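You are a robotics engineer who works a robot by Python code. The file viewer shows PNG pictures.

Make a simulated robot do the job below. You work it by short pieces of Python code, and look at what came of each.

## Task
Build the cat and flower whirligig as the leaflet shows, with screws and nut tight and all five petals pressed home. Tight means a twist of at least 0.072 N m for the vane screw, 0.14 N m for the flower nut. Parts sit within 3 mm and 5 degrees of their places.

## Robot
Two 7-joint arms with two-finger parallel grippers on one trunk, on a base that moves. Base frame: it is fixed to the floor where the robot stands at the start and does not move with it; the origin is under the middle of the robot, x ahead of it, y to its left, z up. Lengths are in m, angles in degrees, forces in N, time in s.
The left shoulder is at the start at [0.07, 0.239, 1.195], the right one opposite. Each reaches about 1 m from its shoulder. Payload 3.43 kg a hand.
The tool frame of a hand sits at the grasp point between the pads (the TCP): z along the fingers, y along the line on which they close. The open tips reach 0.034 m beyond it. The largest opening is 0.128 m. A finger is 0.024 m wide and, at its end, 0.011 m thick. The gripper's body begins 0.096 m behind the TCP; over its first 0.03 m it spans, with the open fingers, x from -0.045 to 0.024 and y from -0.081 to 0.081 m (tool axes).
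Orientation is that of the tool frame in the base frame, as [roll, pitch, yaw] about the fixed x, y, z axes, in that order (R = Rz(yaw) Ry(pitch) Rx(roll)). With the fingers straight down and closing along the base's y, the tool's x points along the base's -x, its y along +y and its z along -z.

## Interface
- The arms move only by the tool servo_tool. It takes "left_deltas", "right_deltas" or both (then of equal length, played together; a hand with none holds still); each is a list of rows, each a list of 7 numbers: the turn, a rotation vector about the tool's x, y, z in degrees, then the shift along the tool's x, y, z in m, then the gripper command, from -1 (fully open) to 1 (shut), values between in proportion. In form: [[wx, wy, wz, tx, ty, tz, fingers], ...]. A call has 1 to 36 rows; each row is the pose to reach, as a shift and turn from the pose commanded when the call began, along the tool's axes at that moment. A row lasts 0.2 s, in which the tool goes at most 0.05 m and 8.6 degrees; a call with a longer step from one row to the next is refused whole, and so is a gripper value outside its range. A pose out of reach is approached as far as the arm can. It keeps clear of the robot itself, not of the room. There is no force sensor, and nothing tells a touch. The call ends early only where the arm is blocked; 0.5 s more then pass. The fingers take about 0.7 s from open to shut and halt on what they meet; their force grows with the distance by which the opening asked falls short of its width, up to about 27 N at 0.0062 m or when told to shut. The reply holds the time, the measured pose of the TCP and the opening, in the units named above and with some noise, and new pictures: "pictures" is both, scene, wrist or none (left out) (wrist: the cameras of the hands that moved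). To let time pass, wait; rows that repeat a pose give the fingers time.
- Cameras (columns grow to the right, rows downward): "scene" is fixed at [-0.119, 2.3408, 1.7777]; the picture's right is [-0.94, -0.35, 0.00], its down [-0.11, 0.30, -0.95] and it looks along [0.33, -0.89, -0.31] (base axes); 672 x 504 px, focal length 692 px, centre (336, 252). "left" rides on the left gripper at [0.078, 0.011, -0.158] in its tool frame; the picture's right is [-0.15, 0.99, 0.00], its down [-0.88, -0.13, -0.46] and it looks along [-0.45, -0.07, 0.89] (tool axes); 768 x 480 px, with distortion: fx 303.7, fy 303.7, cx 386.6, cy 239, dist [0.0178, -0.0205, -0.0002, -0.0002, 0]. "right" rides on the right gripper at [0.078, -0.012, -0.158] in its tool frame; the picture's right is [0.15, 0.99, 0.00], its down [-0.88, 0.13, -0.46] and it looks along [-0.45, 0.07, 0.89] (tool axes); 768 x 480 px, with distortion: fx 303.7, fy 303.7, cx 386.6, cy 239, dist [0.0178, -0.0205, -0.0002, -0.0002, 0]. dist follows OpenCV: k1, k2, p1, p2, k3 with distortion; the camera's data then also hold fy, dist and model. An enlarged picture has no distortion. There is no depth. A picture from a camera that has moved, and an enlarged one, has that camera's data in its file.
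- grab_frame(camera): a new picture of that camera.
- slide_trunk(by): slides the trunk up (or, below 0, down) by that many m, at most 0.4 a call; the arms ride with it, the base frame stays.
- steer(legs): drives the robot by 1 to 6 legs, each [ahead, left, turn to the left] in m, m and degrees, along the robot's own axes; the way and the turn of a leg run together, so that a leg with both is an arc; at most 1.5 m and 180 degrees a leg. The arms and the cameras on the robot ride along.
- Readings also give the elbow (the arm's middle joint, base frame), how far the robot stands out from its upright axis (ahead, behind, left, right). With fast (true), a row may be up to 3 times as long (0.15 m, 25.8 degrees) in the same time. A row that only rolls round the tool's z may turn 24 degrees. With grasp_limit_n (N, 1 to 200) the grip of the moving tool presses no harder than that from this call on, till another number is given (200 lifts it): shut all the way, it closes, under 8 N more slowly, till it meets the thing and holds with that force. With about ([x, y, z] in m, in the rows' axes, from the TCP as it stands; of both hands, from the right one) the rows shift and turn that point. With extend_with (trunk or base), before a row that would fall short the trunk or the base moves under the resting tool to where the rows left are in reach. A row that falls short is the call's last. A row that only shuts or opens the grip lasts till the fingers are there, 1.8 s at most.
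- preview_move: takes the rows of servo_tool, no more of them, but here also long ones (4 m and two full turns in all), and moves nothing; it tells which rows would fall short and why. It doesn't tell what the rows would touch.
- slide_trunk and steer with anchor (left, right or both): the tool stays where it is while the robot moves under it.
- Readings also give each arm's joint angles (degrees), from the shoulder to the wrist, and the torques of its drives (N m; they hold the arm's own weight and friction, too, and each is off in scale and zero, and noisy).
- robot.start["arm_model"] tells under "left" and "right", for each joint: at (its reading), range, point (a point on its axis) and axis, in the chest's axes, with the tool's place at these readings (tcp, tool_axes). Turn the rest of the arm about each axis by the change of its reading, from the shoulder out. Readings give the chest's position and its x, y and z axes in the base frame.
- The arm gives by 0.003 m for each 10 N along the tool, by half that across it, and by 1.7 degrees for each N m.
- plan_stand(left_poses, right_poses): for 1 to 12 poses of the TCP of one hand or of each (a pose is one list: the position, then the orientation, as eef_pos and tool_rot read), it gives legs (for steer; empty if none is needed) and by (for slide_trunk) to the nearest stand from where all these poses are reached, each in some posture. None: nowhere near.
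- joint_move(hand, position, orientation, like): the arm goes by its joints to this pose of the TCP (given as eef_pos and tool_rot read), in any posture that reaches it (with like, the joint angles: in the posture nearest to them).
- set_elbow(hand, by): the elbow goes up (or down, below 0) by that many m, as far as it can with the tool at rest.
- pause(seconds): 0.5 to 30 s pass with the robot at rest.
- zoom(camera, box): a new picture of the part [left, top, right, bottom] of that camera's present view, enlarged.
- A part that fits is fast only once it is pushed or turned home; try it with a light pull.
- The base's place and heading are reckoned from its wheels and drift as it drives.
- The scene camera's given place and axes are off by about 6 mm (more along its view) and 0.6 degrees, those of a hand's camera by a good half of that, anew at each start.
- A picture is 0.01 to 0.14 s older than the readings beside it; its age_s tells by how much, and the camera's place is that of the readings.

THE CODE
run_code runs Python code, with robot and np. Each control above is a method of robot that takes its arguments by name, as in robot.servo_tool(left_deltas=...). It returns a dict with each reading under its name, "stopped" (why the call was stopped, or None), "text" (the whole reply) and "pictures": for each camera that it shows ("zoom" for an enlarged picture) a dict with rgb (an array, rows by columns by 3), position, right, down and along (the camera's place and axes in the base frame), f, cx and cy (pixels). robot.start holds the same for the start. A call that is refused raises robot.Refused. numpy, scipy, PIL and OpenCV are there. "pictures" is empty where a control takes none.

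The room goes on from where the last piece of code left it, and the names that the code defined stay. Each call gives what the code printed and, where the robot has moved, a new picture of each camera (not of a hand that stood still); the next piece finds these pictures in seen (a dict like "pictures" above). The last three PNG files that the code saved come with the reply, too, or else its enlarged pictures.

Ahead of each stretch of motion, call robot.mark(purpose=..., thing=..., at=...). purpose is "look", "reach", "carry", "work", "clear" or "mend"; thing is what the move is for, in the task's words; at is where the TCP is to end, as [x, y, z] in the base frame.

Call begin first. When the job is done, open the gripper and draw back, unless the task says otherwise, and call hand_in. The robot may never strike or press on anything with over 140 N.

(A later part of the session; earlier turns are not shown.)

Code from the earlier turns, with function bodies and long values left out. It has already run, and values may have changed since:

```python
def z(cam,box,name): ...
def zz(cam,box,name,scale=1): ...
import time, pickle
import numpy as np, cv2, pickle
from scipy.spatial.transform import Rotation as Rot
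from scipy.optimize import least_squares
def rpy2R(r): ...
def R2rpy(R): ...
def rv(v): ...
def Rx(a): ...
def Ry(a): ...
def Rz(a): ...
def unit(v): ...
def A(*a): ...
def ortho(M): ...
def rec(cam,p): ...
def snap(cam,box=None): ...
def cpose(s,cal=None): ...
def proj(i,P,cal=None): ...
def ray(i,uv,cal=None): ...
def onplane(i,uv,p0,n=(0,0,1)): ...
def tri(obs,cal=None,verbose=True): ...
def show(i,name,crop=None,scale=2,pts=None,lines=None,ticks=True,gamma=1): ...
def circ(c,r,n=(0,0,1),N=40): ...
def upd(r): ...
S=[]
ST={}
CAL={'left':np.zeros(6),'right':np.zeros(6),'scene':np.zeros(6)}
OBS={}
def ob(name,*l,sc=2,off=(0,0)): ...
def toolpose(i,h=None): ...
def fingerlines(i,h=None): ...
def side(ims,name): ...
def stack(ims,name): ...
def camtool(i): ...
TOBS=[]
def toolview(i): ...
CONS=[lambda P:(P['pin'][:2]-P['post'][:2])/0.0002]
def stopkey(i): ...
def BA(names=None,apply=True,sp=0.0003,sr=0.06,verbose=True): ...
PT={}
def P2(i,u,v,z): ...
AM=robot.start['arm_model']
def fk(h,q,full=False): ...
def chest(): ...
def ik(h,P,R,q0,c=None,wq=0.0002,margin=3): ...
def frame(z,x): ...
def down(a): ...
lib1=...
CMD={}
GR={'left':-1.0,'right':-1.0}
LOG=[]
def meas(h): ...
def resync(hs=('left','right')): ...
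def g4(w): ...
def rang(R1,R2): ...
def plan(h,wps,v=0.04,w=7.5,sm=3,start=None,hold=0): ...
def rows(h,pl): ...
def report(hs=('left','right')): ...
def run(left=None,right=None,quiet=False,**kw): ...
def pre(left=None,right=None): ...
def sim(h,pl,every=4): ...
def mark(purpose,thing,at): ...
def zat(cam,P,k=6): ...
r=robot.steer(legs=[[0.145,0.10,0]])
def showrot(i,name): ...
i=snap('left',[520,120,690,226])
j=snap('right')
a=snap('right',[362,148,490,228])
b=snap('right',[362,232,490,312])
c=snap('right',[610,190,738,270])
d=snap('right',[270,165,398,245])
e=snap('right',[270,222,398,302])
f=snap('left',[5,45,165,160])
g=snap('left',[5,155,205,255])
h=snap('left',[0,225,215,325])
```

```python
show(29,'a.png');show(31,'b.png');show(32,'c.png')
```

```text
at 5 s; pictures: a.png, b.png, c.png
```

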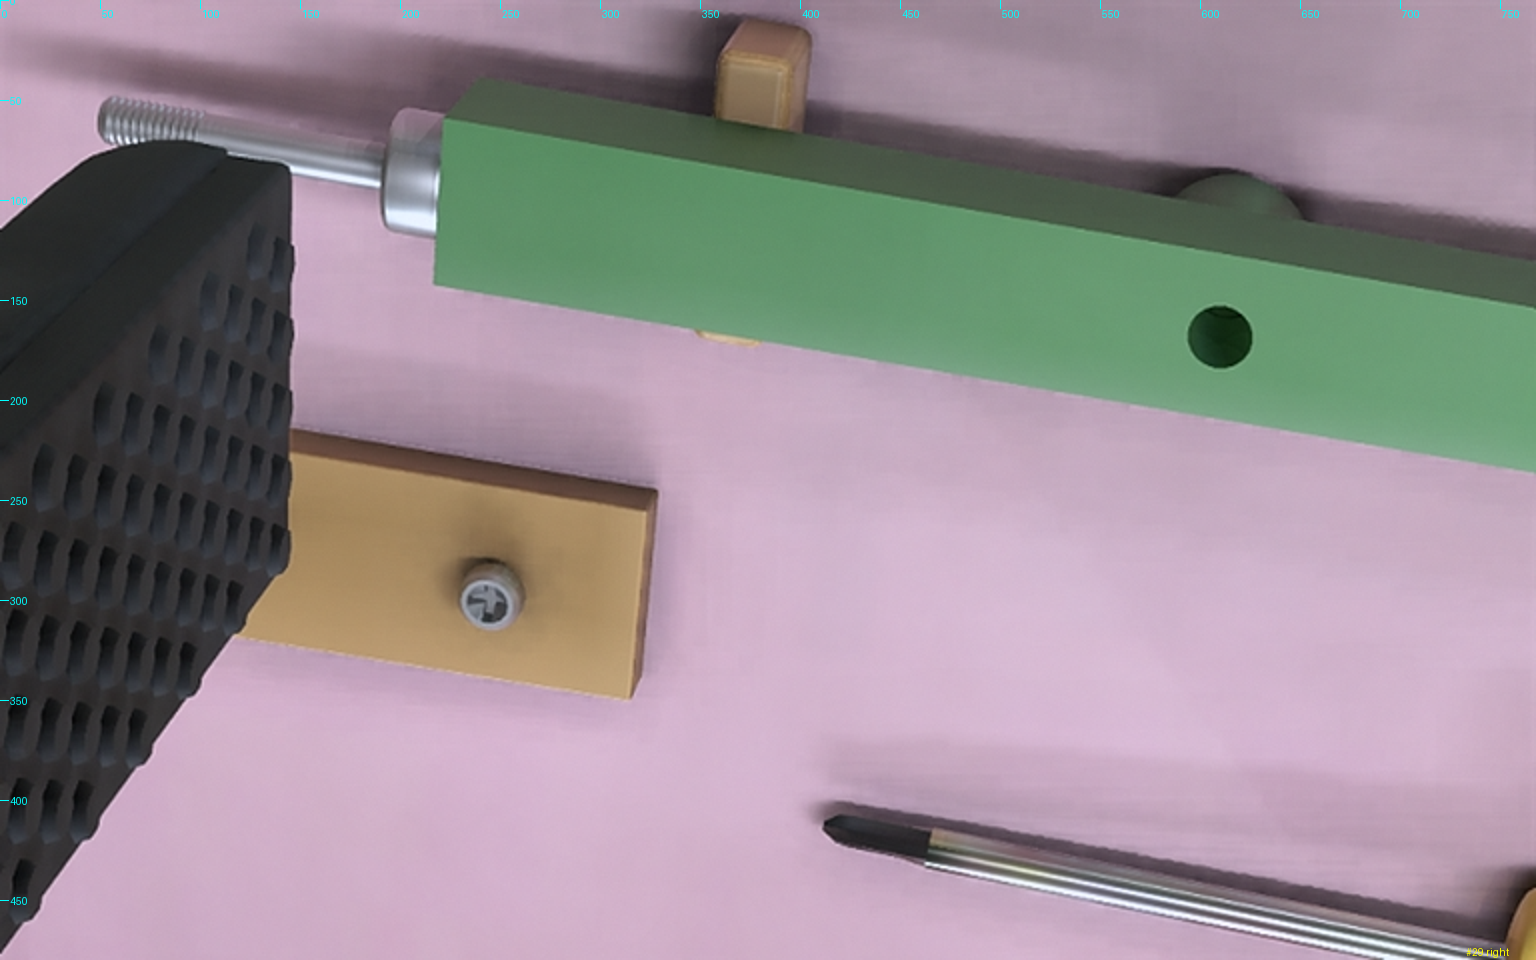

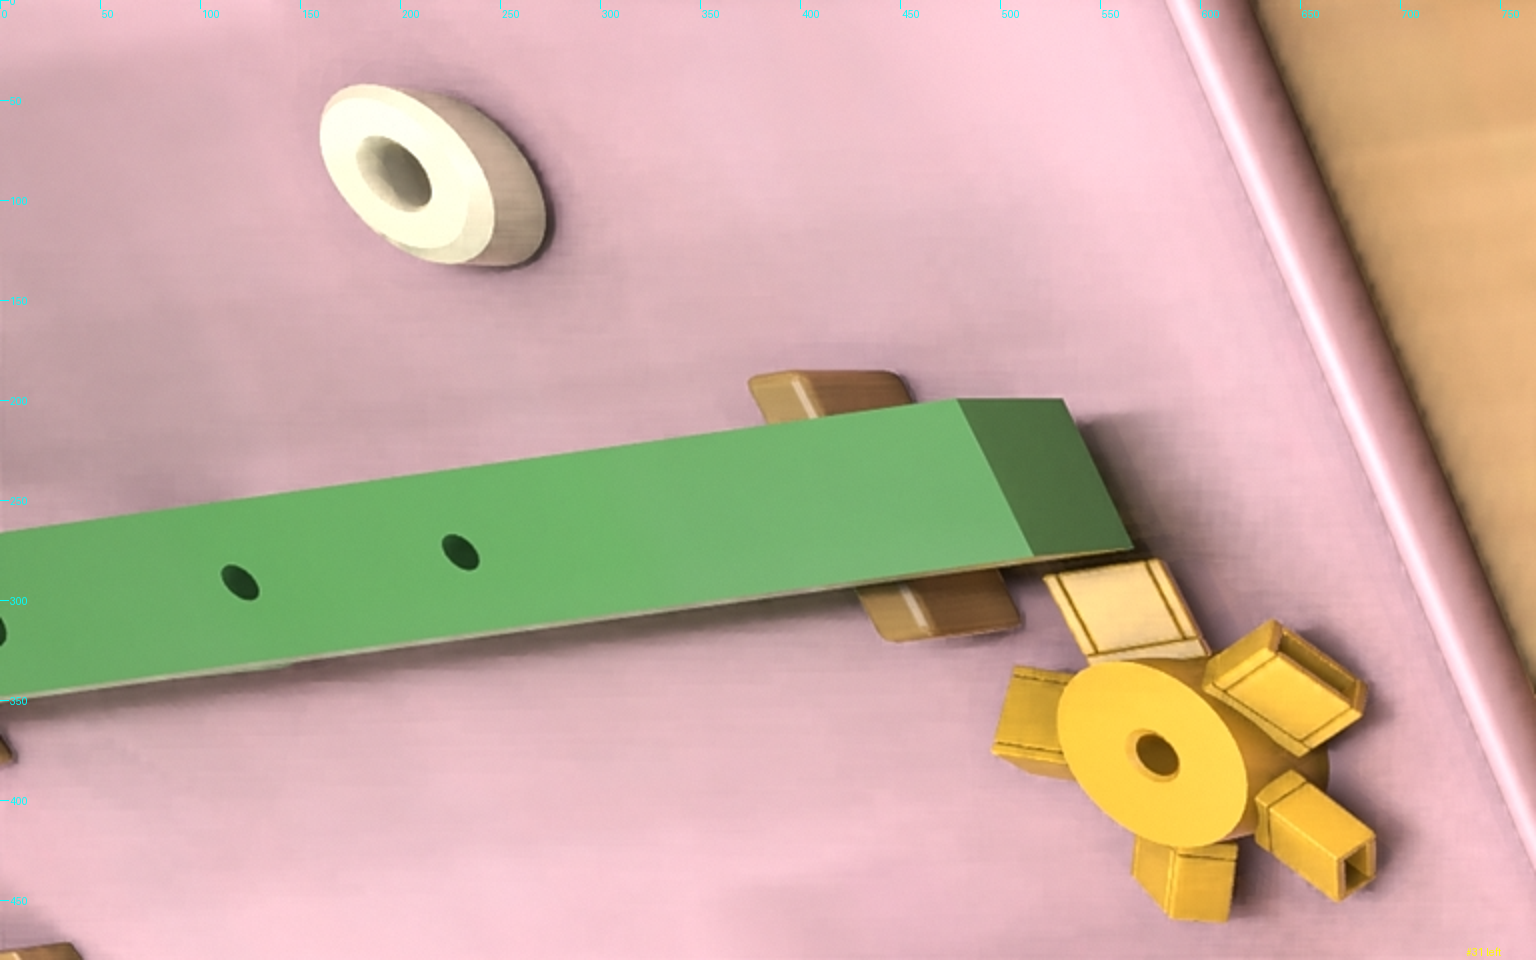

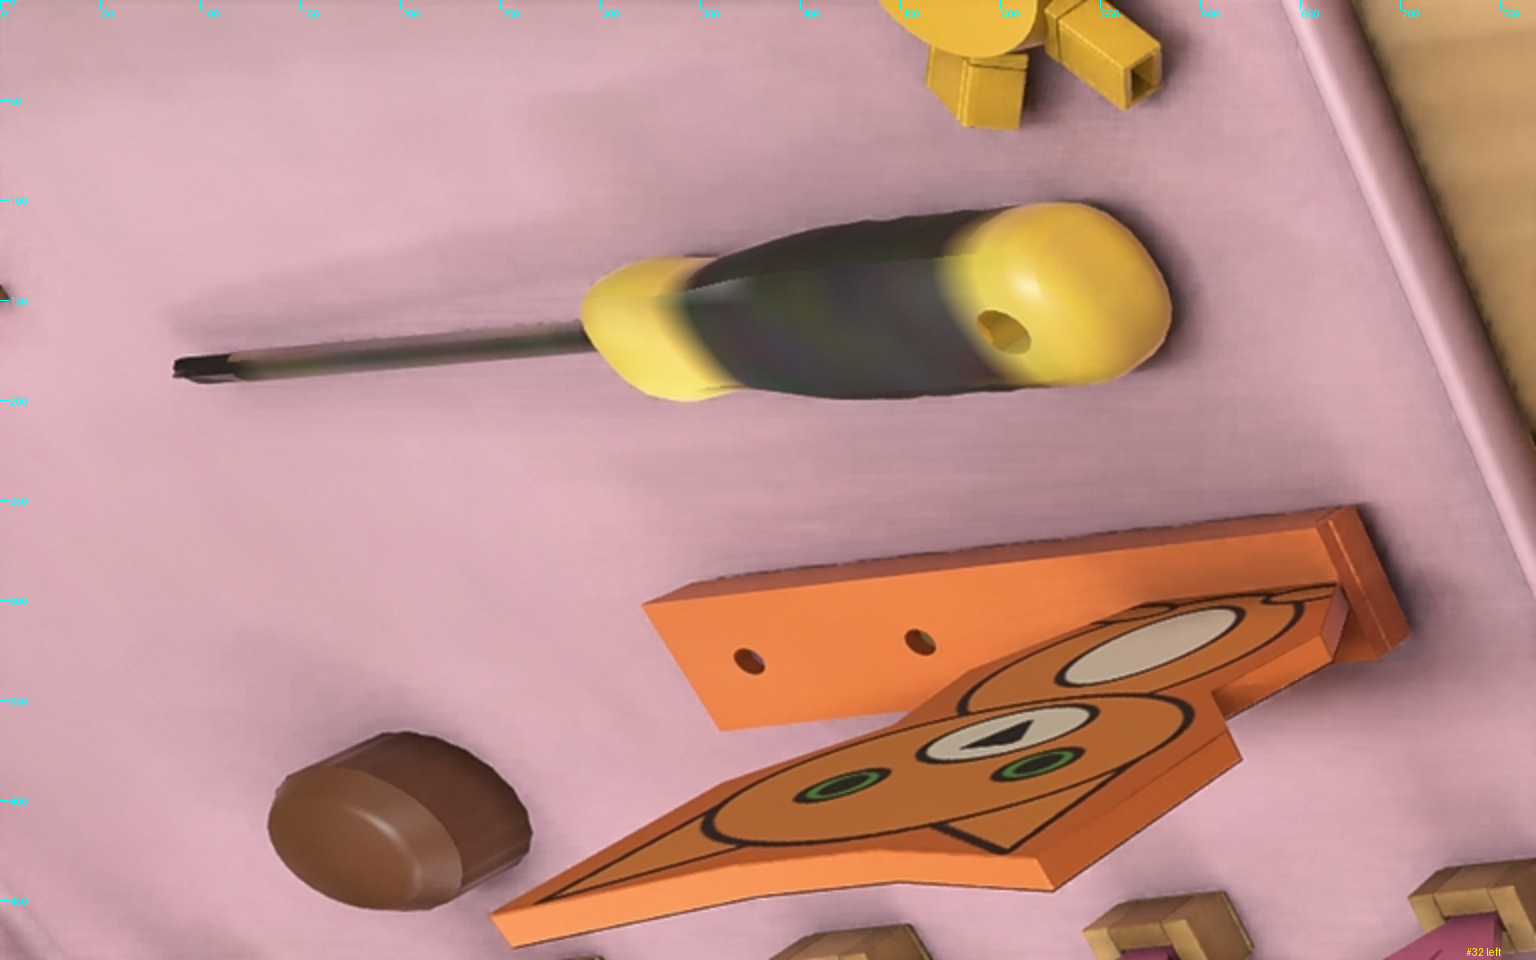

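```python
ob('spacer',(26,772,186),(31,394,174)); ob('bh0',(26,117,540),(29,1220,337)); ob('bh1',(26,461,599),(31,240,582)); ob('bh2',(26,740,647),(31,460,552))
ob('bTn',(26,1416,682),(31,957,399)); ob('bTf',(26,1366,834),(31,1032,556)); ob('bTnb',(26,1378,631),(31,1063,398))
ob('pin',(28,1449,806)); ob('post',(28,1033,596)); ob('hub',(31,1154,755))
ob('bFn',(29,444,117)); ob('bFf',(29,433,284)); ob('bFnb',(29,483,77)); ob('blkB',(29,646,511)); ob('blkC',(29,631,699)); ob('s2',(29,488,603)); ob('sdtip',(29,823,824),(32,174,368))
ob('ch1',(27,252,541),(32,749,661),(3,526,510)); ob('ch2',(27,486,577),(32,920,642),(3,482,543))
ob('cFn',(27,171,449),(32,642,605),(3,583,502)); ob('cFf',(27,143,603),(32,721,731),(3,504,492)); ob('cTn',(27,1075,587),(32,1330,526),(3,412,639))
ob('cE1',(32,490,913),(3,456,235)); ob('cE1b',(32,513,948),(3,440,234)); ob('cE2',(32,1037,858),(3,340,311)); ob('cE2b',(32,1053,891),(3,325,310))
CT={'left':(A(.078,.0113,-.1583),ortho(camtool(1)[1]+camtool(22)[1])),'right':(A(.078,-.0117,-.1583),ortho(camtool(2)[1]+camtool(25)[1]))}
lib2=r'''
def BA(names=None,apply=True,sp=0.0005,sr=0.08,verbose=True,showp=None):
    names=[k for k in (names or OBS) if len({stopkey(i) for i,_ in OBS[k]})>1]
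    keys=sorted({stopkey(i) for k in names for i,_ in OBS[k] if S[i]['cam']!='scene'})
    cams=['left','right','scene']; nk=len(keys); o0=31; o1=o0+6*nk
    x0=np.r_[np.concatenate([CAL[c] for c in cams]),[.012,0,.034,.0236,-.104,.029,.053],np.zeros(6),np.zeros(6*nk),np.concatenate([tri(OBS[k],verbose=False) for k in names])]
    def un(x):
        return {c:x[6*j:6*j+6] for j,c in enumerate(cams)},x[18:25],x[25:31],{k:x[o0+6*j:o0+6*j+6] for j,k in enumerate(keys)},{k:x[o1+3*j:][:3] for j,k in enumerate(names)}
    ob_=[(k,i,np.array(uv),stopkey(i)) for k in names for i,uv in OBS[k]]
    tv={i:toolview(i) for i,*_ in TOBS}
    def f(x,detail=False):
        cal,g,b,e,P=un(x); r=[]; det=[]
        for c in cams: r.append(cal[c]/(A(.007,.007,.012,.6,.6,.6) if c=='scene' else A(.002,.002,.004,.3,.3,.3)))
        r.append((g[:3]-A(.012,0,.034))/A(.0005,.0007,.0005)); r.append(b/A(.004,.004,.0007,.04,.04,.3))
        for k in keys: r.append(e[k]/A(sp,sp,sp,sr,sr,sr))
        for i,uv,kind,sy,sx in TOBS:
            gap=S[i]['st'][S[i]['cam']+'_finger_gap']
            X=A(sx*g[0],sy*(gap/2+g[1]),g[2]) if kind=='tip' else A(g[3],sy*(g[5] if kind=='i' else g[6]),g[4])
            d=proj(tv[i],X,cal)-uv; r.append(d/(1.5 if kind=='tip' else 1.0)); det.append((kind,i,d))
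        Rb=rv(b[3:]); cache={}
        for k,i,uv,sk in ob_:
            s=S[i]; c=s['cam']
            if sk not in cache: cache[sk]=cpose(s,{c:cal[c]+(e[sk] if c!='scene' else 0)})
            o,R=cache[sk]; X=P[k]
            if c!='scene' and i<22: X=Rb@(X-A(.65,0,.9))+A(.65,0,.9)+b[:3]
            q=(X-o)@R; d=A(s['cx']+s['f']*q[0]/q[2],s['cy']+s['f']*q[1]/q[2])-uv
            r.append(d/1.0); det.append((k,i,d))
        for c in CONS:
            try: r.append(np.atleast_1d(c(P)))
            except KeyError: pass
        return det if detail else np.concatenate(r)
    res=least_squares(f,x0,x_scale='jac',loss='soft_l1',f_scale=2,max_nfev=25)
    cal,g,b,e,P=un(res.x)
    cov=np.linalg.inv(res.jac.T@res.jac); sd=np.sqrt(np.diag(cov))
    if verbose:
        print('cost',res.cost,'n',len(res.fun))
        for j,c in enumerate(cams): print(c,cal[c][:3]*1000,cal[c][3:],'sd',np.round(sd[6*j:6*j+3]*1000,2),np.round(sd[6*j+3:6*j+6],2))
        print('g',g,'base',b)
        for k in keys: print(k[0],np.array(k[1:]),np.round(e[k][:3]*1000,2),np.round(e[k][3:],2))
        for k,i,d in f(res.x,True):
            if np.linalg.norm(d)>2.5: print('big',k,i,d)
        for j,k in enumerate(names):
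            if showp is None or k in showp: print(k,P[k],'sd',np.round(1000*sd[o1+3*j:][:3],1))
    if apply:
        for c in cams: CAL[c]=cal[c].copy()
        PT.update(P); EE.clear(); EE.update(e)
    return P
'''
EE={}
exec(lib2)
t0=time.time(); BA(); print(time.time()-t0)
```

```text
cost 28.12757955987519 n 304
left [-2.5417  0.6719  4.7974] [-0.176  -0.203  -0.0878] sd [0.16 0.52 1.8 ] [0.13 0.05 0.03]
right [-1.3006  2.0509 -0.044 ] [-0.1533 -0.1595 -0.3238] sd [0.22 0.52 1.84] [0.13 0.06 0.03]
scene [ 6.2001  3.6225 -5.8834] [0.0974 0.0372 0.257 ] sd [3.76 3.79 5.51] [0.08 0.08 0.16]
g [ 0.0118  0.0004  0.034   0.0237 -0.1041  0.0291  0.0531] base [ 0.0006 -0.0016  0.0001  0.0045 -0.0015 -0.0243]
left [0.5775 0.2384 1.2891] [ 0.45 -0.16  0.27] [0.06 0.12 0.08]
left [0.7187 0.3421 1.2894] [-0.47 -0.16 -0.17] [ 0.02 -0.06  0.03]
right [ 0.3864 -0.2534  1.3505] [-0.4   0.03 -0.3 ] [-0.04 -0.1  -0.04]
right [ 0.5268 -0.153   1.3512] [0.33 0.34 0.19] [-0.04  0.08  0.06]
big tip 15 [-1.1354 -3.5   ]
pin [0.6459 0.2664 1.0528] sd [0.9 0.7 1.8]
post [0.6459 0.2664 1.0074] sd [0.9 0.7 1.8]
bh0 [ 0.6823 -0.1551  0.9036] sd [1.  0.7 1.8]
bh1 [ 0.6835 -0.1102  0.9035] sd [1.  0.7 1.8]
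bh2 [ 0.6845 -0.0732  0.9035] sd [1.  0.7 1.8]
spacer [ 0.6312 -0.0772  0.8755] sd [1.  0.7 1.8]
hub [0.7284 0.0002 0.8832] sd [1.  0.7 1.9]
blkA [ 0.7283 -0.3108  0.8725] sd [1.1 1.  1.9]
blkB [ 0.7306 -0.2315  0.8725] sd [1.1 0.9 1.9]
blkC [ 0.7599 -0.2322  0.8725] sd [1.1 0.9 1.9]
blkD [ 0.7578 -0.3119  0.8726] sd [1.2 1.  1.9]
bFn [ 0.6687 -0.2546  0.9035] sd [1.  0.9 1.8]
bFf [ 0.6905 -0.2552  0.9036] sd [1.  0.9 1.8]
bTn [0.676  0.015  0.9034] sd [1.  0.7 1.8]
bTf [0.6978 0.0144 0.9035] sd [1.  0.7 1.8]
bTnb [0.6761 0.0152 0.8837] sd [1.  0.7 1.8]
bFnb [ 0.6686 -0.2543  0.884 ] sd [1.1 0.9 1.9]
s1 [ 0.7436 -0.2918  0.8799] sd [1.1 1.  1.9]
s2 [ 0.7446 -0.2517  0.8798] sd [1.1 0.9 1.9]
sdtip [ 0.7772 -0.2034  0.8697] sd [1.1 0.9 1.9]
ch1 [ 0.8486 -0.1138  0.8816] sd [1.1 0.8 2. ]
ch2 [ 0.8497 -0.0768  0.8817] sd [1.1 0.8 2. ]
cFn [ 0.834  -0.1285  0.8813] sd [1.1 0.8 1.9]
cFf [ 0.8628 -0.129   0.8816] sd [1.1 0.8 2. ]
cTn [0.8388 0.0153 0.8794] sd [1.1 0.7 2. ]
cE1 [ 0.847  -0.0508  0.9962] sd [1.2 2.1 2.3]
cE1b [ 0.8538 -0.0526  0.9953] sd [1.2 2.2 2.4]
cE2 [0.8498 0.0395 0.9966] sd [1.1 1.6 2.3]
cE2b [0.8559 0.0381 0.9959] sd [1.1 1.6 2.3]
5.059561491012573
at 5 s; pictures: none, as the robot has not moved
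```

```python
def tiltL(a,yaw=0): return Rz(yaw)@frame([0,-np.sin(np.radians(a)),-np.cos(np.radians(a))],[0,-1,1e-9+np.tan(np.radians(a))])
pr=plan('right',[dict(p=[.631,-.077,.96],R=down(180),g=g4(.045))],v=.03)
pl=plan('left',[dict(p=[.73,.40,1.15],R=frame([0,-.4,-.9],[-.7,-.7,.3]),g=g4(.08)),dict(p=[.646,.44,1.11],R=tiltL(45),g=g4(.05))])
sim('left',pl); sim('right',pr); pre(pl,pr)
q=np.array(ST['left_joint angles'],float)
for p,R,g in pl: q,*_=ik('left',p,R,q)
for a in(30,40):
  for P in([.646,.266,1.12],[.682,-.14,.91],[.646,.28,1.06]):
    print(a,P,*[np.round(x,2) for x in ik('left',P,tiltL(a),q)])
```

```text
0 [0.795 0.332 1.13 ] [  84.   36.  -68.   90.   86. -108.   54.] 0.000 0.0 [0.57 0.57 1.26]
4 [0.765 0.363 1.139] [  80.   44.  -63.   94.   94. -104.   72.] 0.000 0.0 [0.54 0.62 1.25]
8 [0.727 0.4   1.146] [ 75.  56. -57. 100. 104. -95.  94.] 0.000 0.0 [0.47 0.68 1.24]
12 [0.678 0.425 1.125] [ 66.  67. -55. 104. 115. -84. 110.] 0.000 0.0 [0.4  0.72 1.23]
16 [0.646 0.44  1.11 ] [ 60.  75. -55. 108. 124. -75. 117.] 0.000 0.0 [0.34 0.75 1.24]
0 [ 0.605 -0.139  1.187] [  91.   50.  -68.  126.  -75.  108. -101.] 0.000 0.0 [ 0.51 -0.44  1.31]
4 [ 0.616 -0.113  1.091] [  82.   47.  -73.  127.  -88.  102. -100.] 0.000 0.0 [ 0.53 -0.43  1.26]
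8 [ 0.629 -0.083  0.98 ] [  72.   43.  -80.  124. -102.   95. -101.] 0.000 0.0 [ 0.53 -0.41  1.19]
10 [ 0.631 -0.077  0.96 ] [  70.   42.  -81.  122. -105.   94. -101.] 0.000 0.0 [ 0.53 -0.4   1.18]
17 rows: every row is in reach
30 [0.646, 0.266, 1.12] [ 73.55  52.88 -62.69 121.66 100.71 -79.45 156.85] 0.0 0.0 [0.49 0.67 1.23]
30 [0.682, -0.14, 0.91] [ 61.06  -0.92 -78.56  82.95  65.59 -67.48 168.09] 0.0 0.0 [0.59 0.3  1.09]
30 [0.646, 0.28, 1.06] [ 66.1   54.92 -63.39 121.44  95.64 -75.9  152.17] 0.0 0.0 [0.46 0.67 1.2 ]
40 [0.646, 0.266, 1.12] [ 68.52  56.84 -60.31 121.01 105.4  -70.63 149.81] 0.0 0.0 [0.46 0.68 1.21]
40 [0.682, -0.14, 0.91] [ 55.58   2.6  -74.21  85.89  65.01 -60.5  163.31] 0.0 0.0 [0.57 0.33 1.06]
40 [0.646, 0.28, 1.06] [ 61.5   58.61 -61.52 120.   101.79 -66.86 144.  ] 0.0 0.0 [0.44 0.69 1.19]
at 5 s; pictures: scene
```

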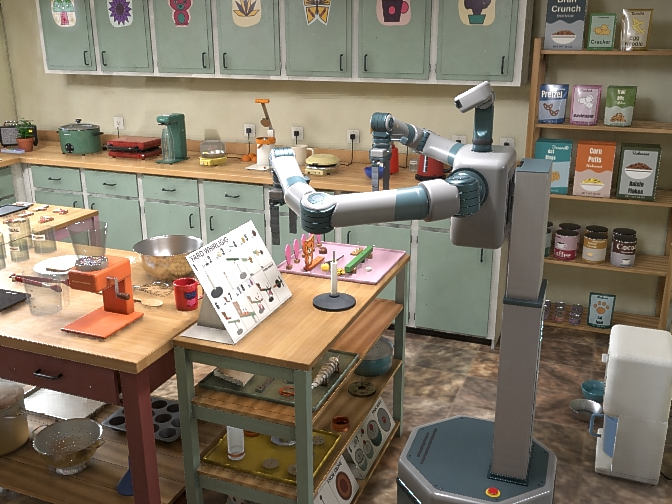

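```python
def ik_el(h,P,R,q0,ez,margin=1):
    cp,cR=chest(); Pl=cR.T@(np.array(P)-cp); Rl=cR.T@R
    lo=np.array(AM[h]['range'])[:,0]+margin; hi=np.array(AM[h]['range'])[:,1]-margin
    lo[6]=-400; hi[6]=400
    def f(q):
        p,r,pts,_=fk(h,q,True); return np.r_[(p-Pl)*10,Rot.from_matrix(r@Rl.T).as_rotvec()*2,((cR@pts[3]+cp)[2]-ez)*1.0]
    s=least_squares(f,np.clip(q0,lo+.1,hi-.1),bounds=(lo,hi)); p,r,pts,_=fk(h,s.x,True)
    return s.x,np.linalg.norm(s.fun[:6]),(cR@pts.T).T+cp
def segd(a,b,p):
    t=np.clip((p-a)@(b-a)/((b-a)@(b-a)),0,1); return np.linalg.norm(a+t*(b-a)-p)
for a in(0,20,35,45):
  for ez in(1.15,1.22,1.29):
    q1,e,pts=ik_el('left',[.682,-.15,.91],tiltL(a),[55,2,-74,86,65,-60,163],ez)
    print(a,ez,np.round(q1),round(e,3),np.round(pts[3],2),'clear',round(min(segd(pts[3],pts[5],A(.646,.266,1.053)),segd(pts[1],pts[3],A(.646,.266,1.053))),3))
```

```text
0 1.15 [ 68. -19. -83.  61.  66. -92. 168.] 0.0 [0.58 0.17 1.15] clear 0.149
0 1.22 [  81.  -19. -102.   61.   87.  -78.  171.] 0.0 [0.6  0.17 1.22] clear 0.198
0 1.29 [  89.  -22. -117.   61.  103.  -67.  170.] 0.007 [0.6  0.15 1.27] clear 0.25
20 1.15 [ 70.  -6. -89.  76.  73. -69. 172.] 0.0 [0.61 0.26 1.15] clear 0.103
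20 1.22 [  81.   -8. -104.   77.   86.  -55.  175.] 0.0 [0.63 0.25 1.22] clear 0.165
20 1.29 [  92.  -12. -120.   77.  103.  -41.  174.] 0.0 [0.63 0.22 1.29] clear 0.229
35 1.15 [ 71.   1. -94.  83.  76. -49. 172.] 0.0 [0.62 0.31 1.15] clear 0.091
35 1.22 [  82.   -2. -109.   83.   87.  -35.  175.] 0.0 [0.63 0.3  1.22] clear 0.145
35 1.29 [  92.   -7. -125.   83.  102.  -21.  173.] 0.0 [0.63 0.26 1.29] clear 0.198
45 1.15 [ 71.   4. -98.  85.  79. -35. 170.] 0.0 [0.62 0.34 1.15] clear 0.079
45 1.22 [  82.    1. -114.   85.   89.  -21.  173.] 0.0 [0.64 0.32 1.22] clear 0.128
45 1.29 [  93.   -5. -130.   85.  119.   -5.  156.] 0.0 [0.64 0.28 1.29] clear 0.177
at 5 s; pictures: none, as the robot has not moved
```

```python
pr=plan('right',[dict(p=[.631,-.077,.955],R=down(90),g=g4(.042))],v=.03,w=6.5)
pl=plan('left',[dict(p=[.73,.42,1.14],R=frame([0,-.6,-.8],[-.7,-.55,.45]),g=g4(.08)),dict(p=[.646,.52,1.04],R=tiltL(80),g=g4(.05))])
sim('left',pl); sim('right',pr); pre(pl,pr)
```

```text
0 [0.795 0.333 1.13 ] [  84.   36.  -68.   90.   86. -108.   54.] 0.000 0.0 [0.57 0.57 1.26]
4 [0.767 0.371 1.134] [  78.   46.  -61.   92.   97. -102.   67.] 0.000 0.0 [0.53 0.63 1.24]
8 [0.732 0.417 1.136] [ 69.  59. -54.  95. 111. -90.  80.] 0.000 0.0 [0.45 0.69 1.22]
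12 [0.692 0.466 1.094] [ 55.  67. -51.  89. 132. -84.  79.] 0.000 0.0 [0.38 0.73 1.2 ]
16 [0.653 0.511 1.049] [ 39.  71. -51.  81. 155. -84.  76.] 0.000 0.0 [0.33 0.74 1.18]
18 [0.646 0.52  1.04 ] [ 36.  72. -51.  79. 159. -84.  75.] 0.000 0.0 [0.32 0.74 1.18]
0 [ 0.605 -0.14   1.19 ] [  92.   50.  -68.  126.  -75.  108. -100.] 0.000 0.0 [ 0.51 -0.44  1.31]
4 [ 0.611 -0.125  1.134] [ 87.  49. -72. 127. -82. 104. -78.] 0.000 0.0 [ 0.52 -0.44  1.29]
8 [ 0.619 -0.107  1.065] [ 81.  47. -77. 127. -91.  99. -52.] 0.000 0.0 [ 0.53 -0.43  1.25]
12 [ 0.626 -0.089  0.999] [  74.   44.  -80.  125. -100.   96.  -27.] 0.000 0.0 [ 0.53 -0.41  1.21]
16 [ 0.631 -0.077  0.955] [  70.   42.  -81.  122. -105.   94.  -11.] 0.000 0.0 [ 0.53 -0.4   1.18]
19 rows: every row is in reach
at 5 s; pictures: scene
```

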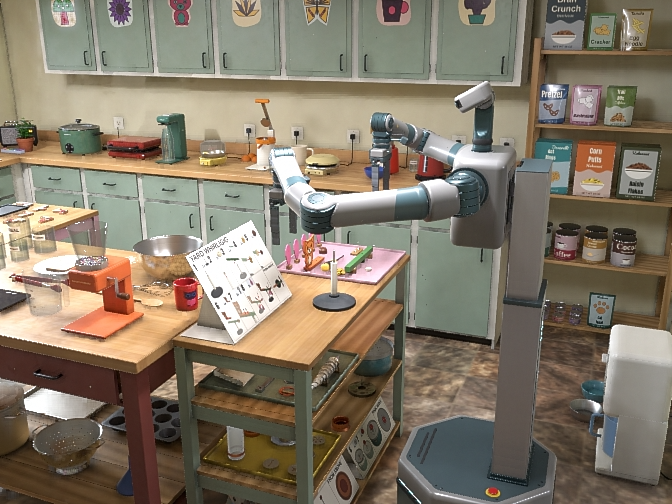

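```python
mark('reach','spacer',[.631,-.077,.90])
r=run(pl,pr)
a=zat('right',PT['spacer'],4); show(a,'a.png',pts=[PT['spacer'],PT['bh1'],PT['bh0']],lines=fingerlines(a))
b=zat('left',PT['pin'],6); show(b,'b.png',pts=[PT['pin'],PT['post']])
print(camtool(a),camtool(b))
```

```text
t 9.8 rows 19 chest [0.1465, 0.1026, 1.2899]
L [0.6451 0.5218 1.0434] err mm [-0.9  1.8  3.4] deg [-0.01 -0.36  0.07] gap 0.0498 
   q [44.5, 74.4, -63.0, 80.6, 163.4, -82.2, 71.7] tau [12.55, 14.67, 7.32, 1.28, 1.23, -0.29, 0.02]
R [ 0.6297 -0.0756  0.9568] err mm [-1.3  1.4  1.8] deg [-0.4 -0.1  0.1] gap 0.042 
   q [76.9, 42.7, -90.1, 123.3, -103.2, 88.0, -9.2] tau [22.83, 0.91, 8.06, 1.98, 0.19, 0.42, -0.03]
(array([ 0.0762, -0.012 , -0.1583]), array([[ 0.145 , -0.8824, -0.4477],
       [ 0.9894,  0.1293,  0.0657],
       [-0.0001, -0.4525,  0.8918]])) (array([ 0.0783,  0.0099, -0.1567]), array([[-0.1456, -0.881 , -0.4501],
       [ 0.9893, -0.1291, -0.0673],
       [ 0.0012, -0.4551,  0.8904]]))
at 10 s; pictures: scene, right, left, a.png, b.png
```

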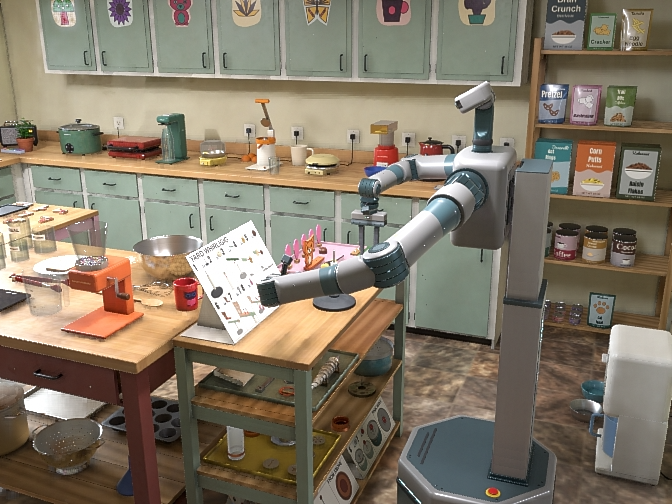

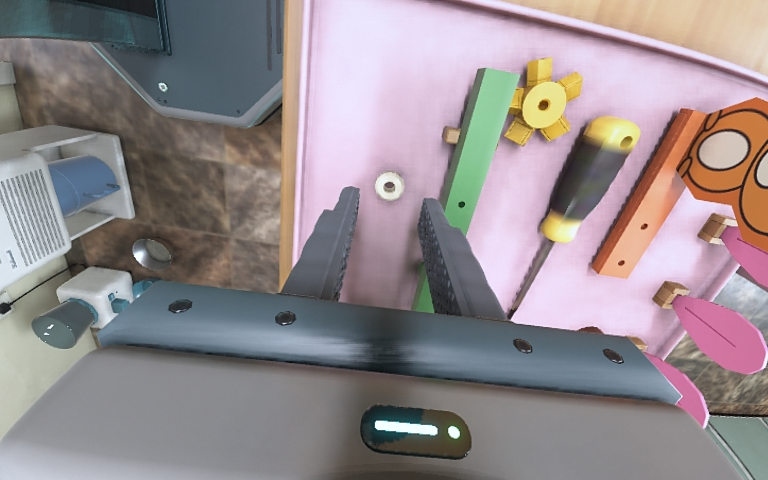

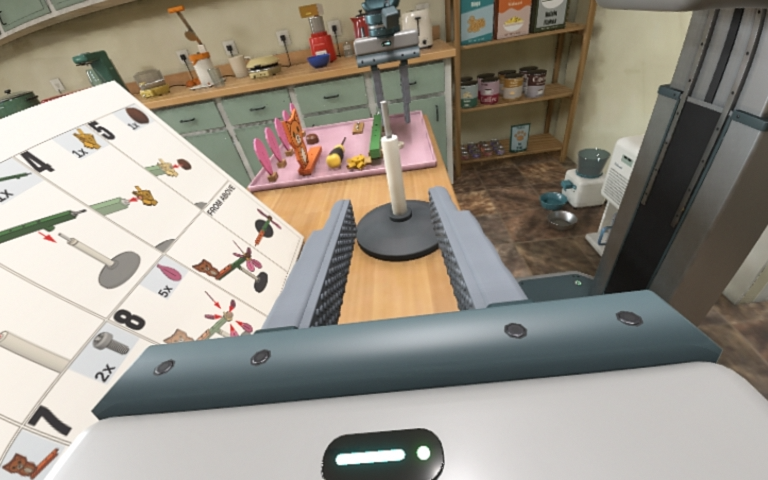

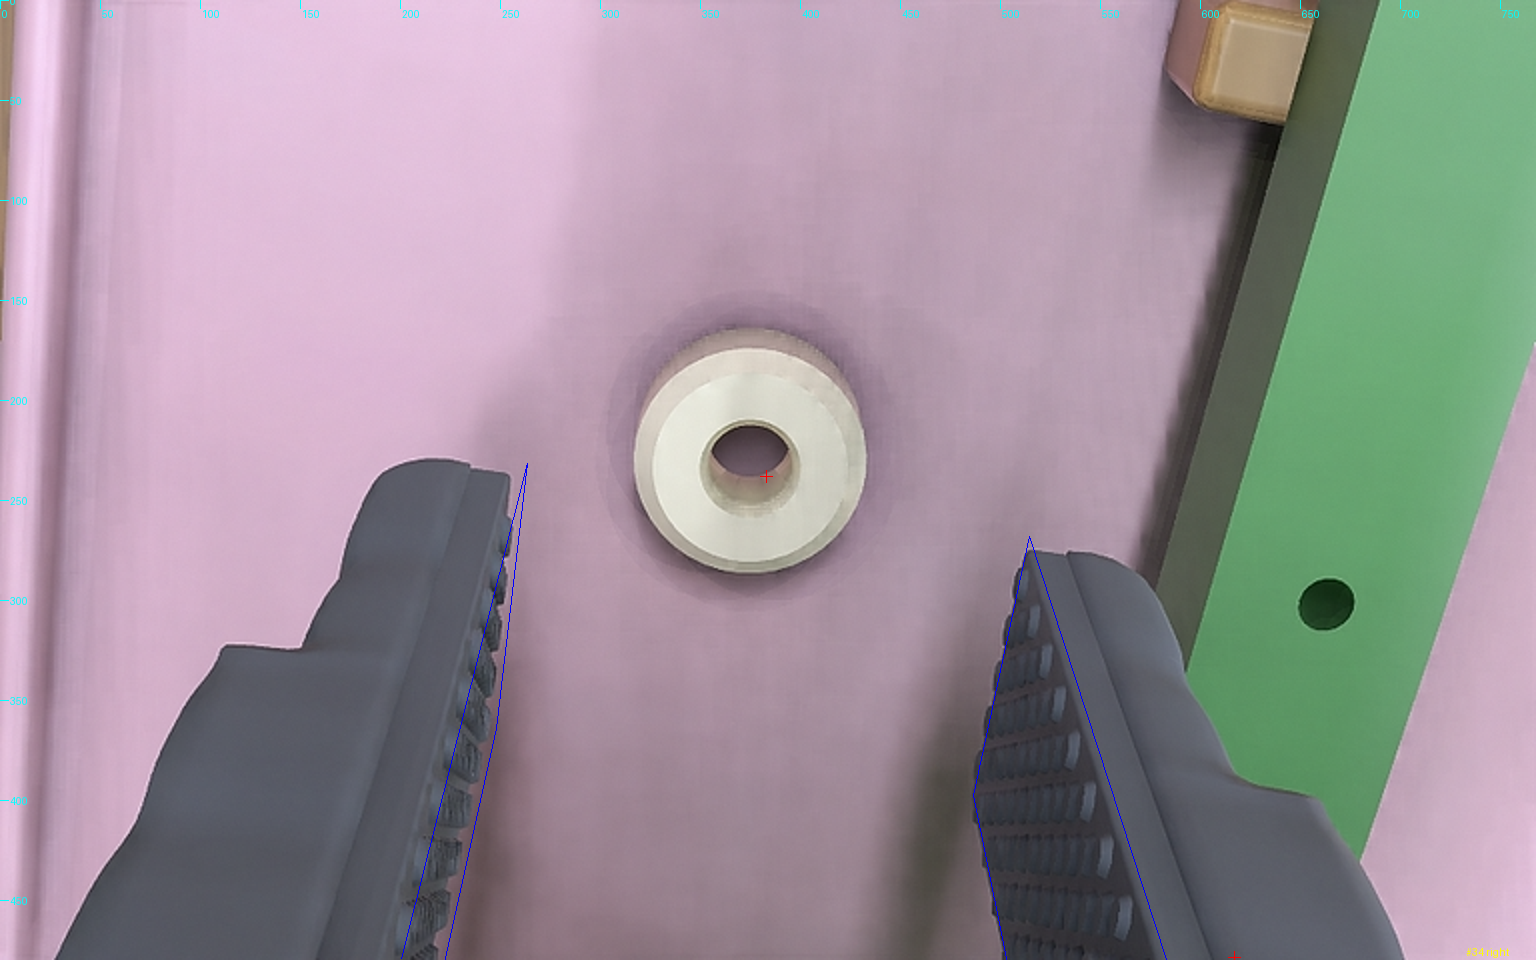

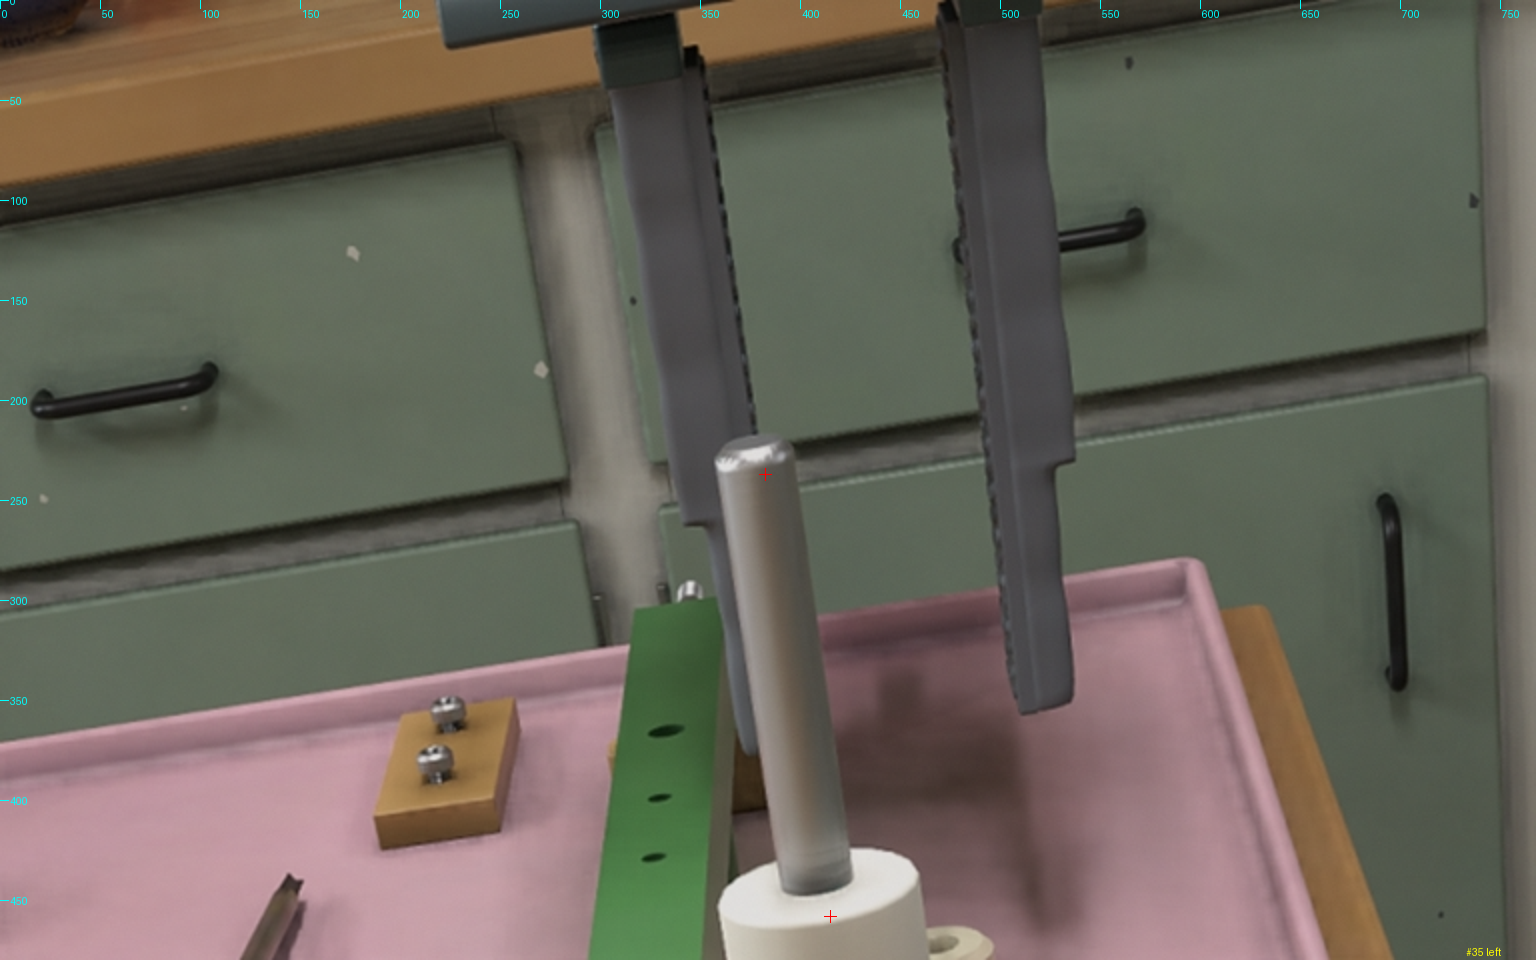

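```python
a=snap('right',[470,50,598,130+0]); a=snap('right',[470,55,620,149]); show(a,'a.png')
b=snap('right',[555,205,683,285]); show(b,'b.png')
c=snap('left',[330,170,458,250]); show(c,'c.png',gamma=.7)
d=snap('right',[330,170,458,250])
print(a,b,c,d)
```

```text
37 38 39 40
at 10 s; pictures: a.png, b.png, c.png
```

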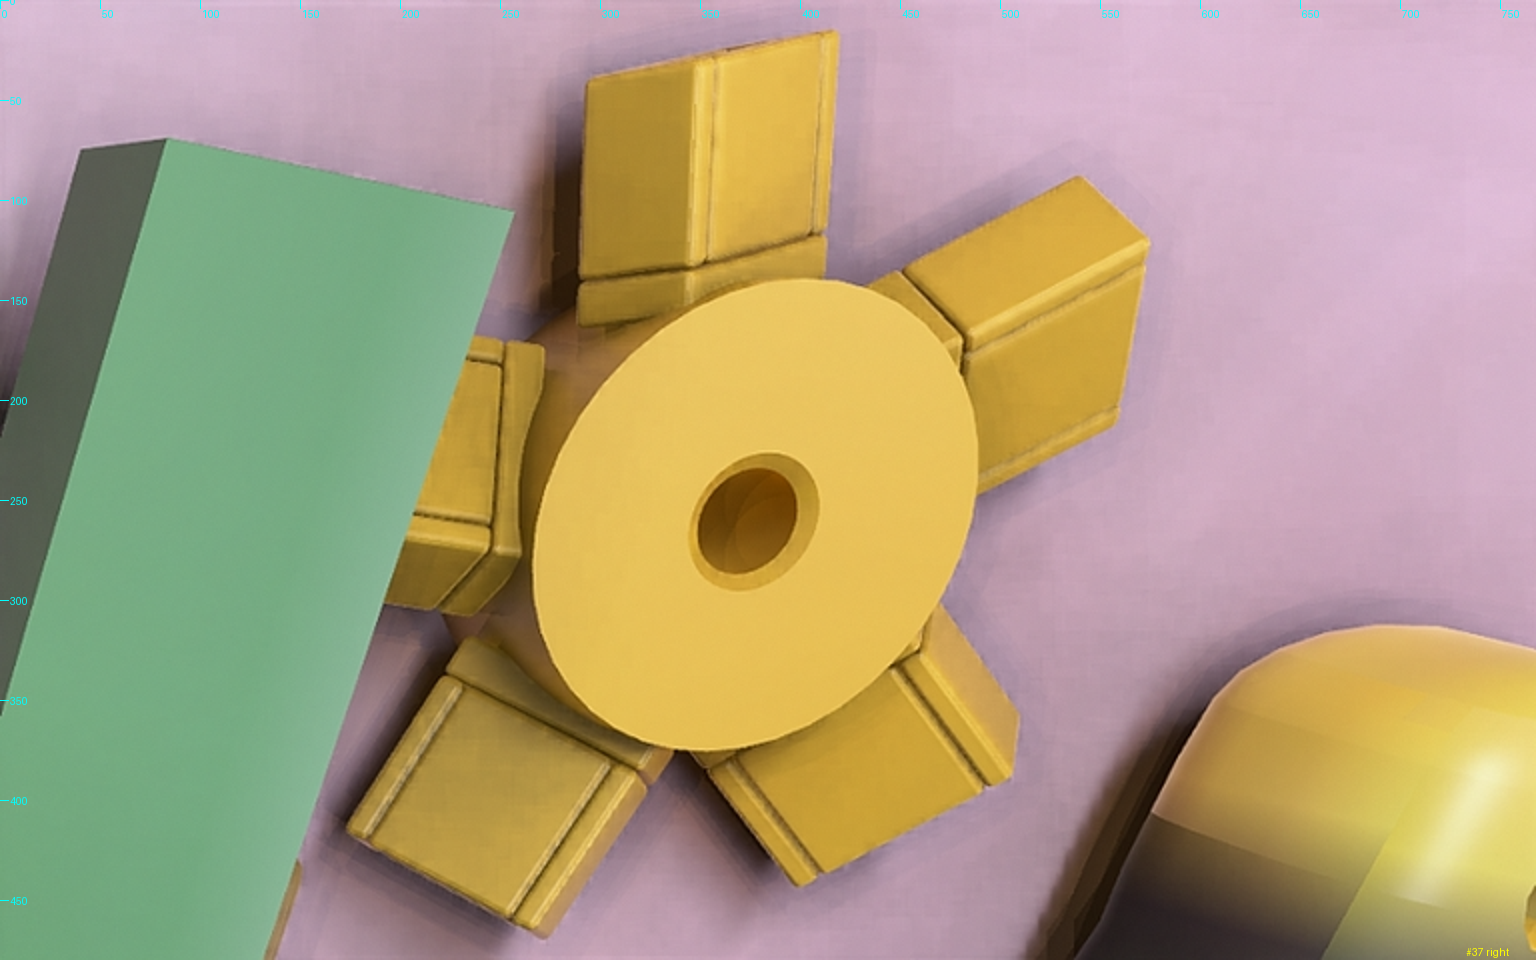

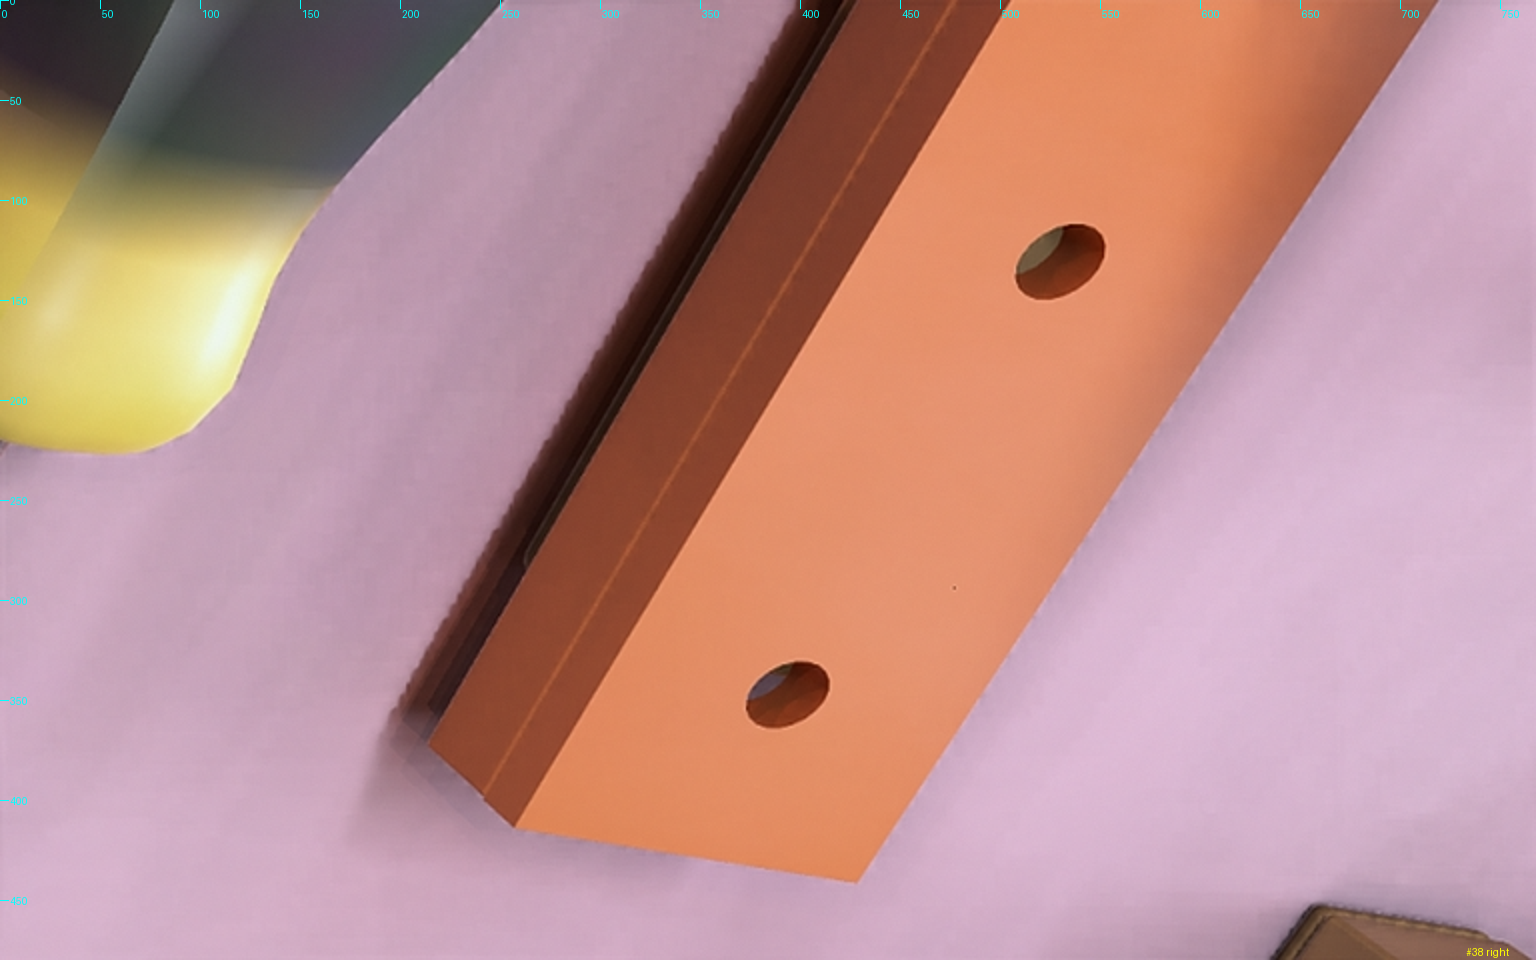

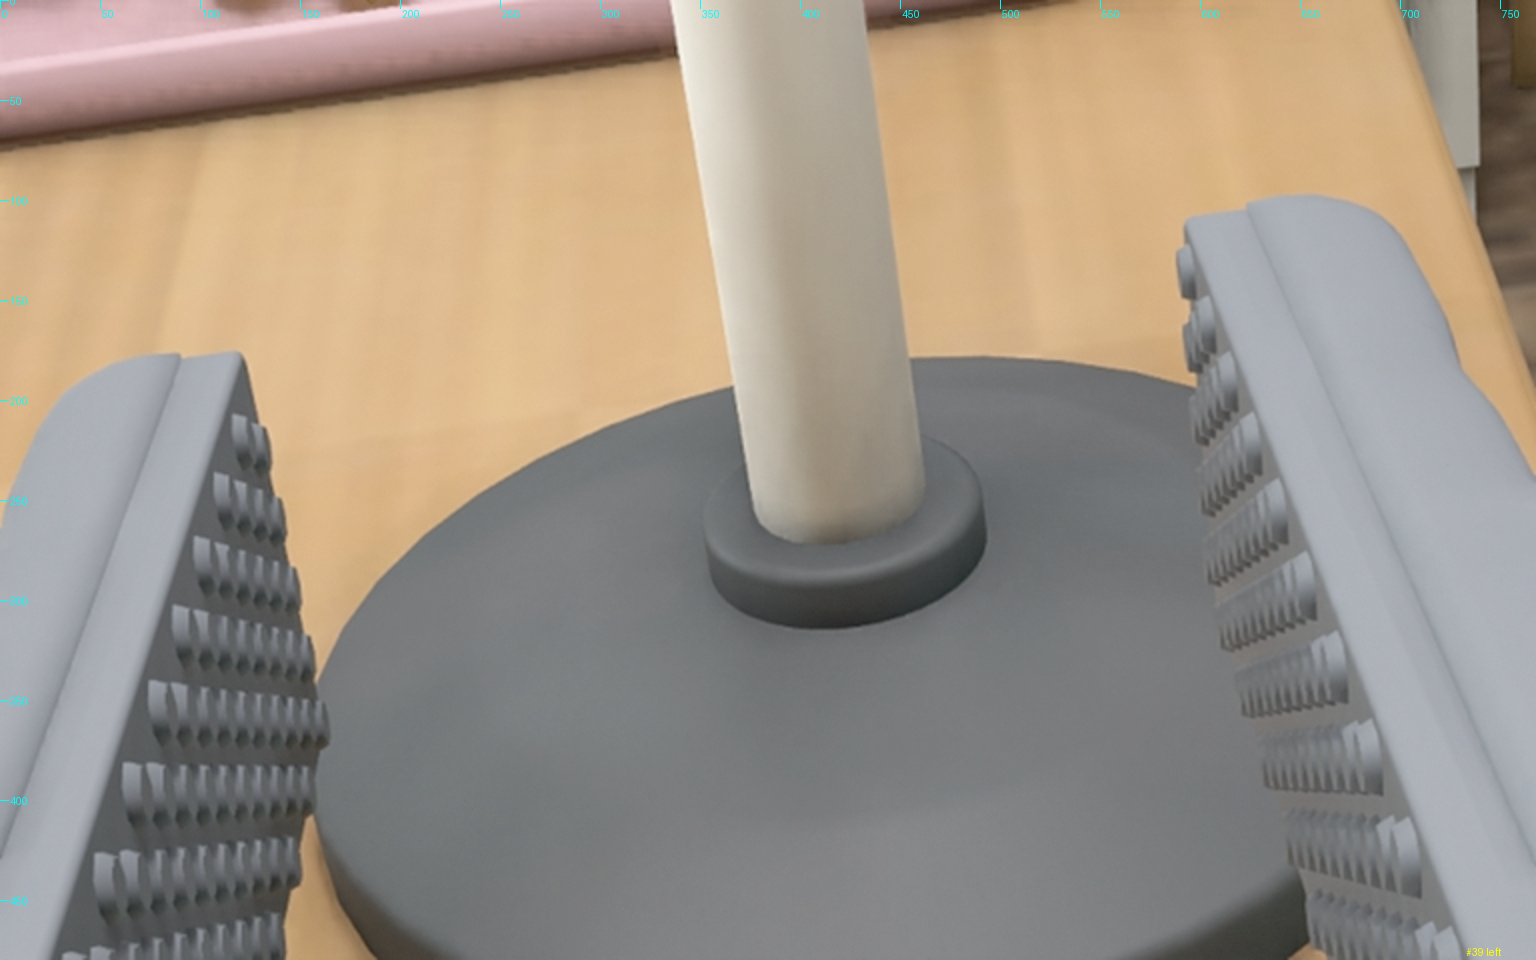

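```python
show(40,'a.png',gamma=.8)
e=snap('left',[245,100,373,180]); show(e,'b.png')
f=snap('left',[330,120,458,200]); show(f,'c.png'); print(e,f)
```

```text
41 42
at 10 s; pictures: a.png, b.png, c.png
```

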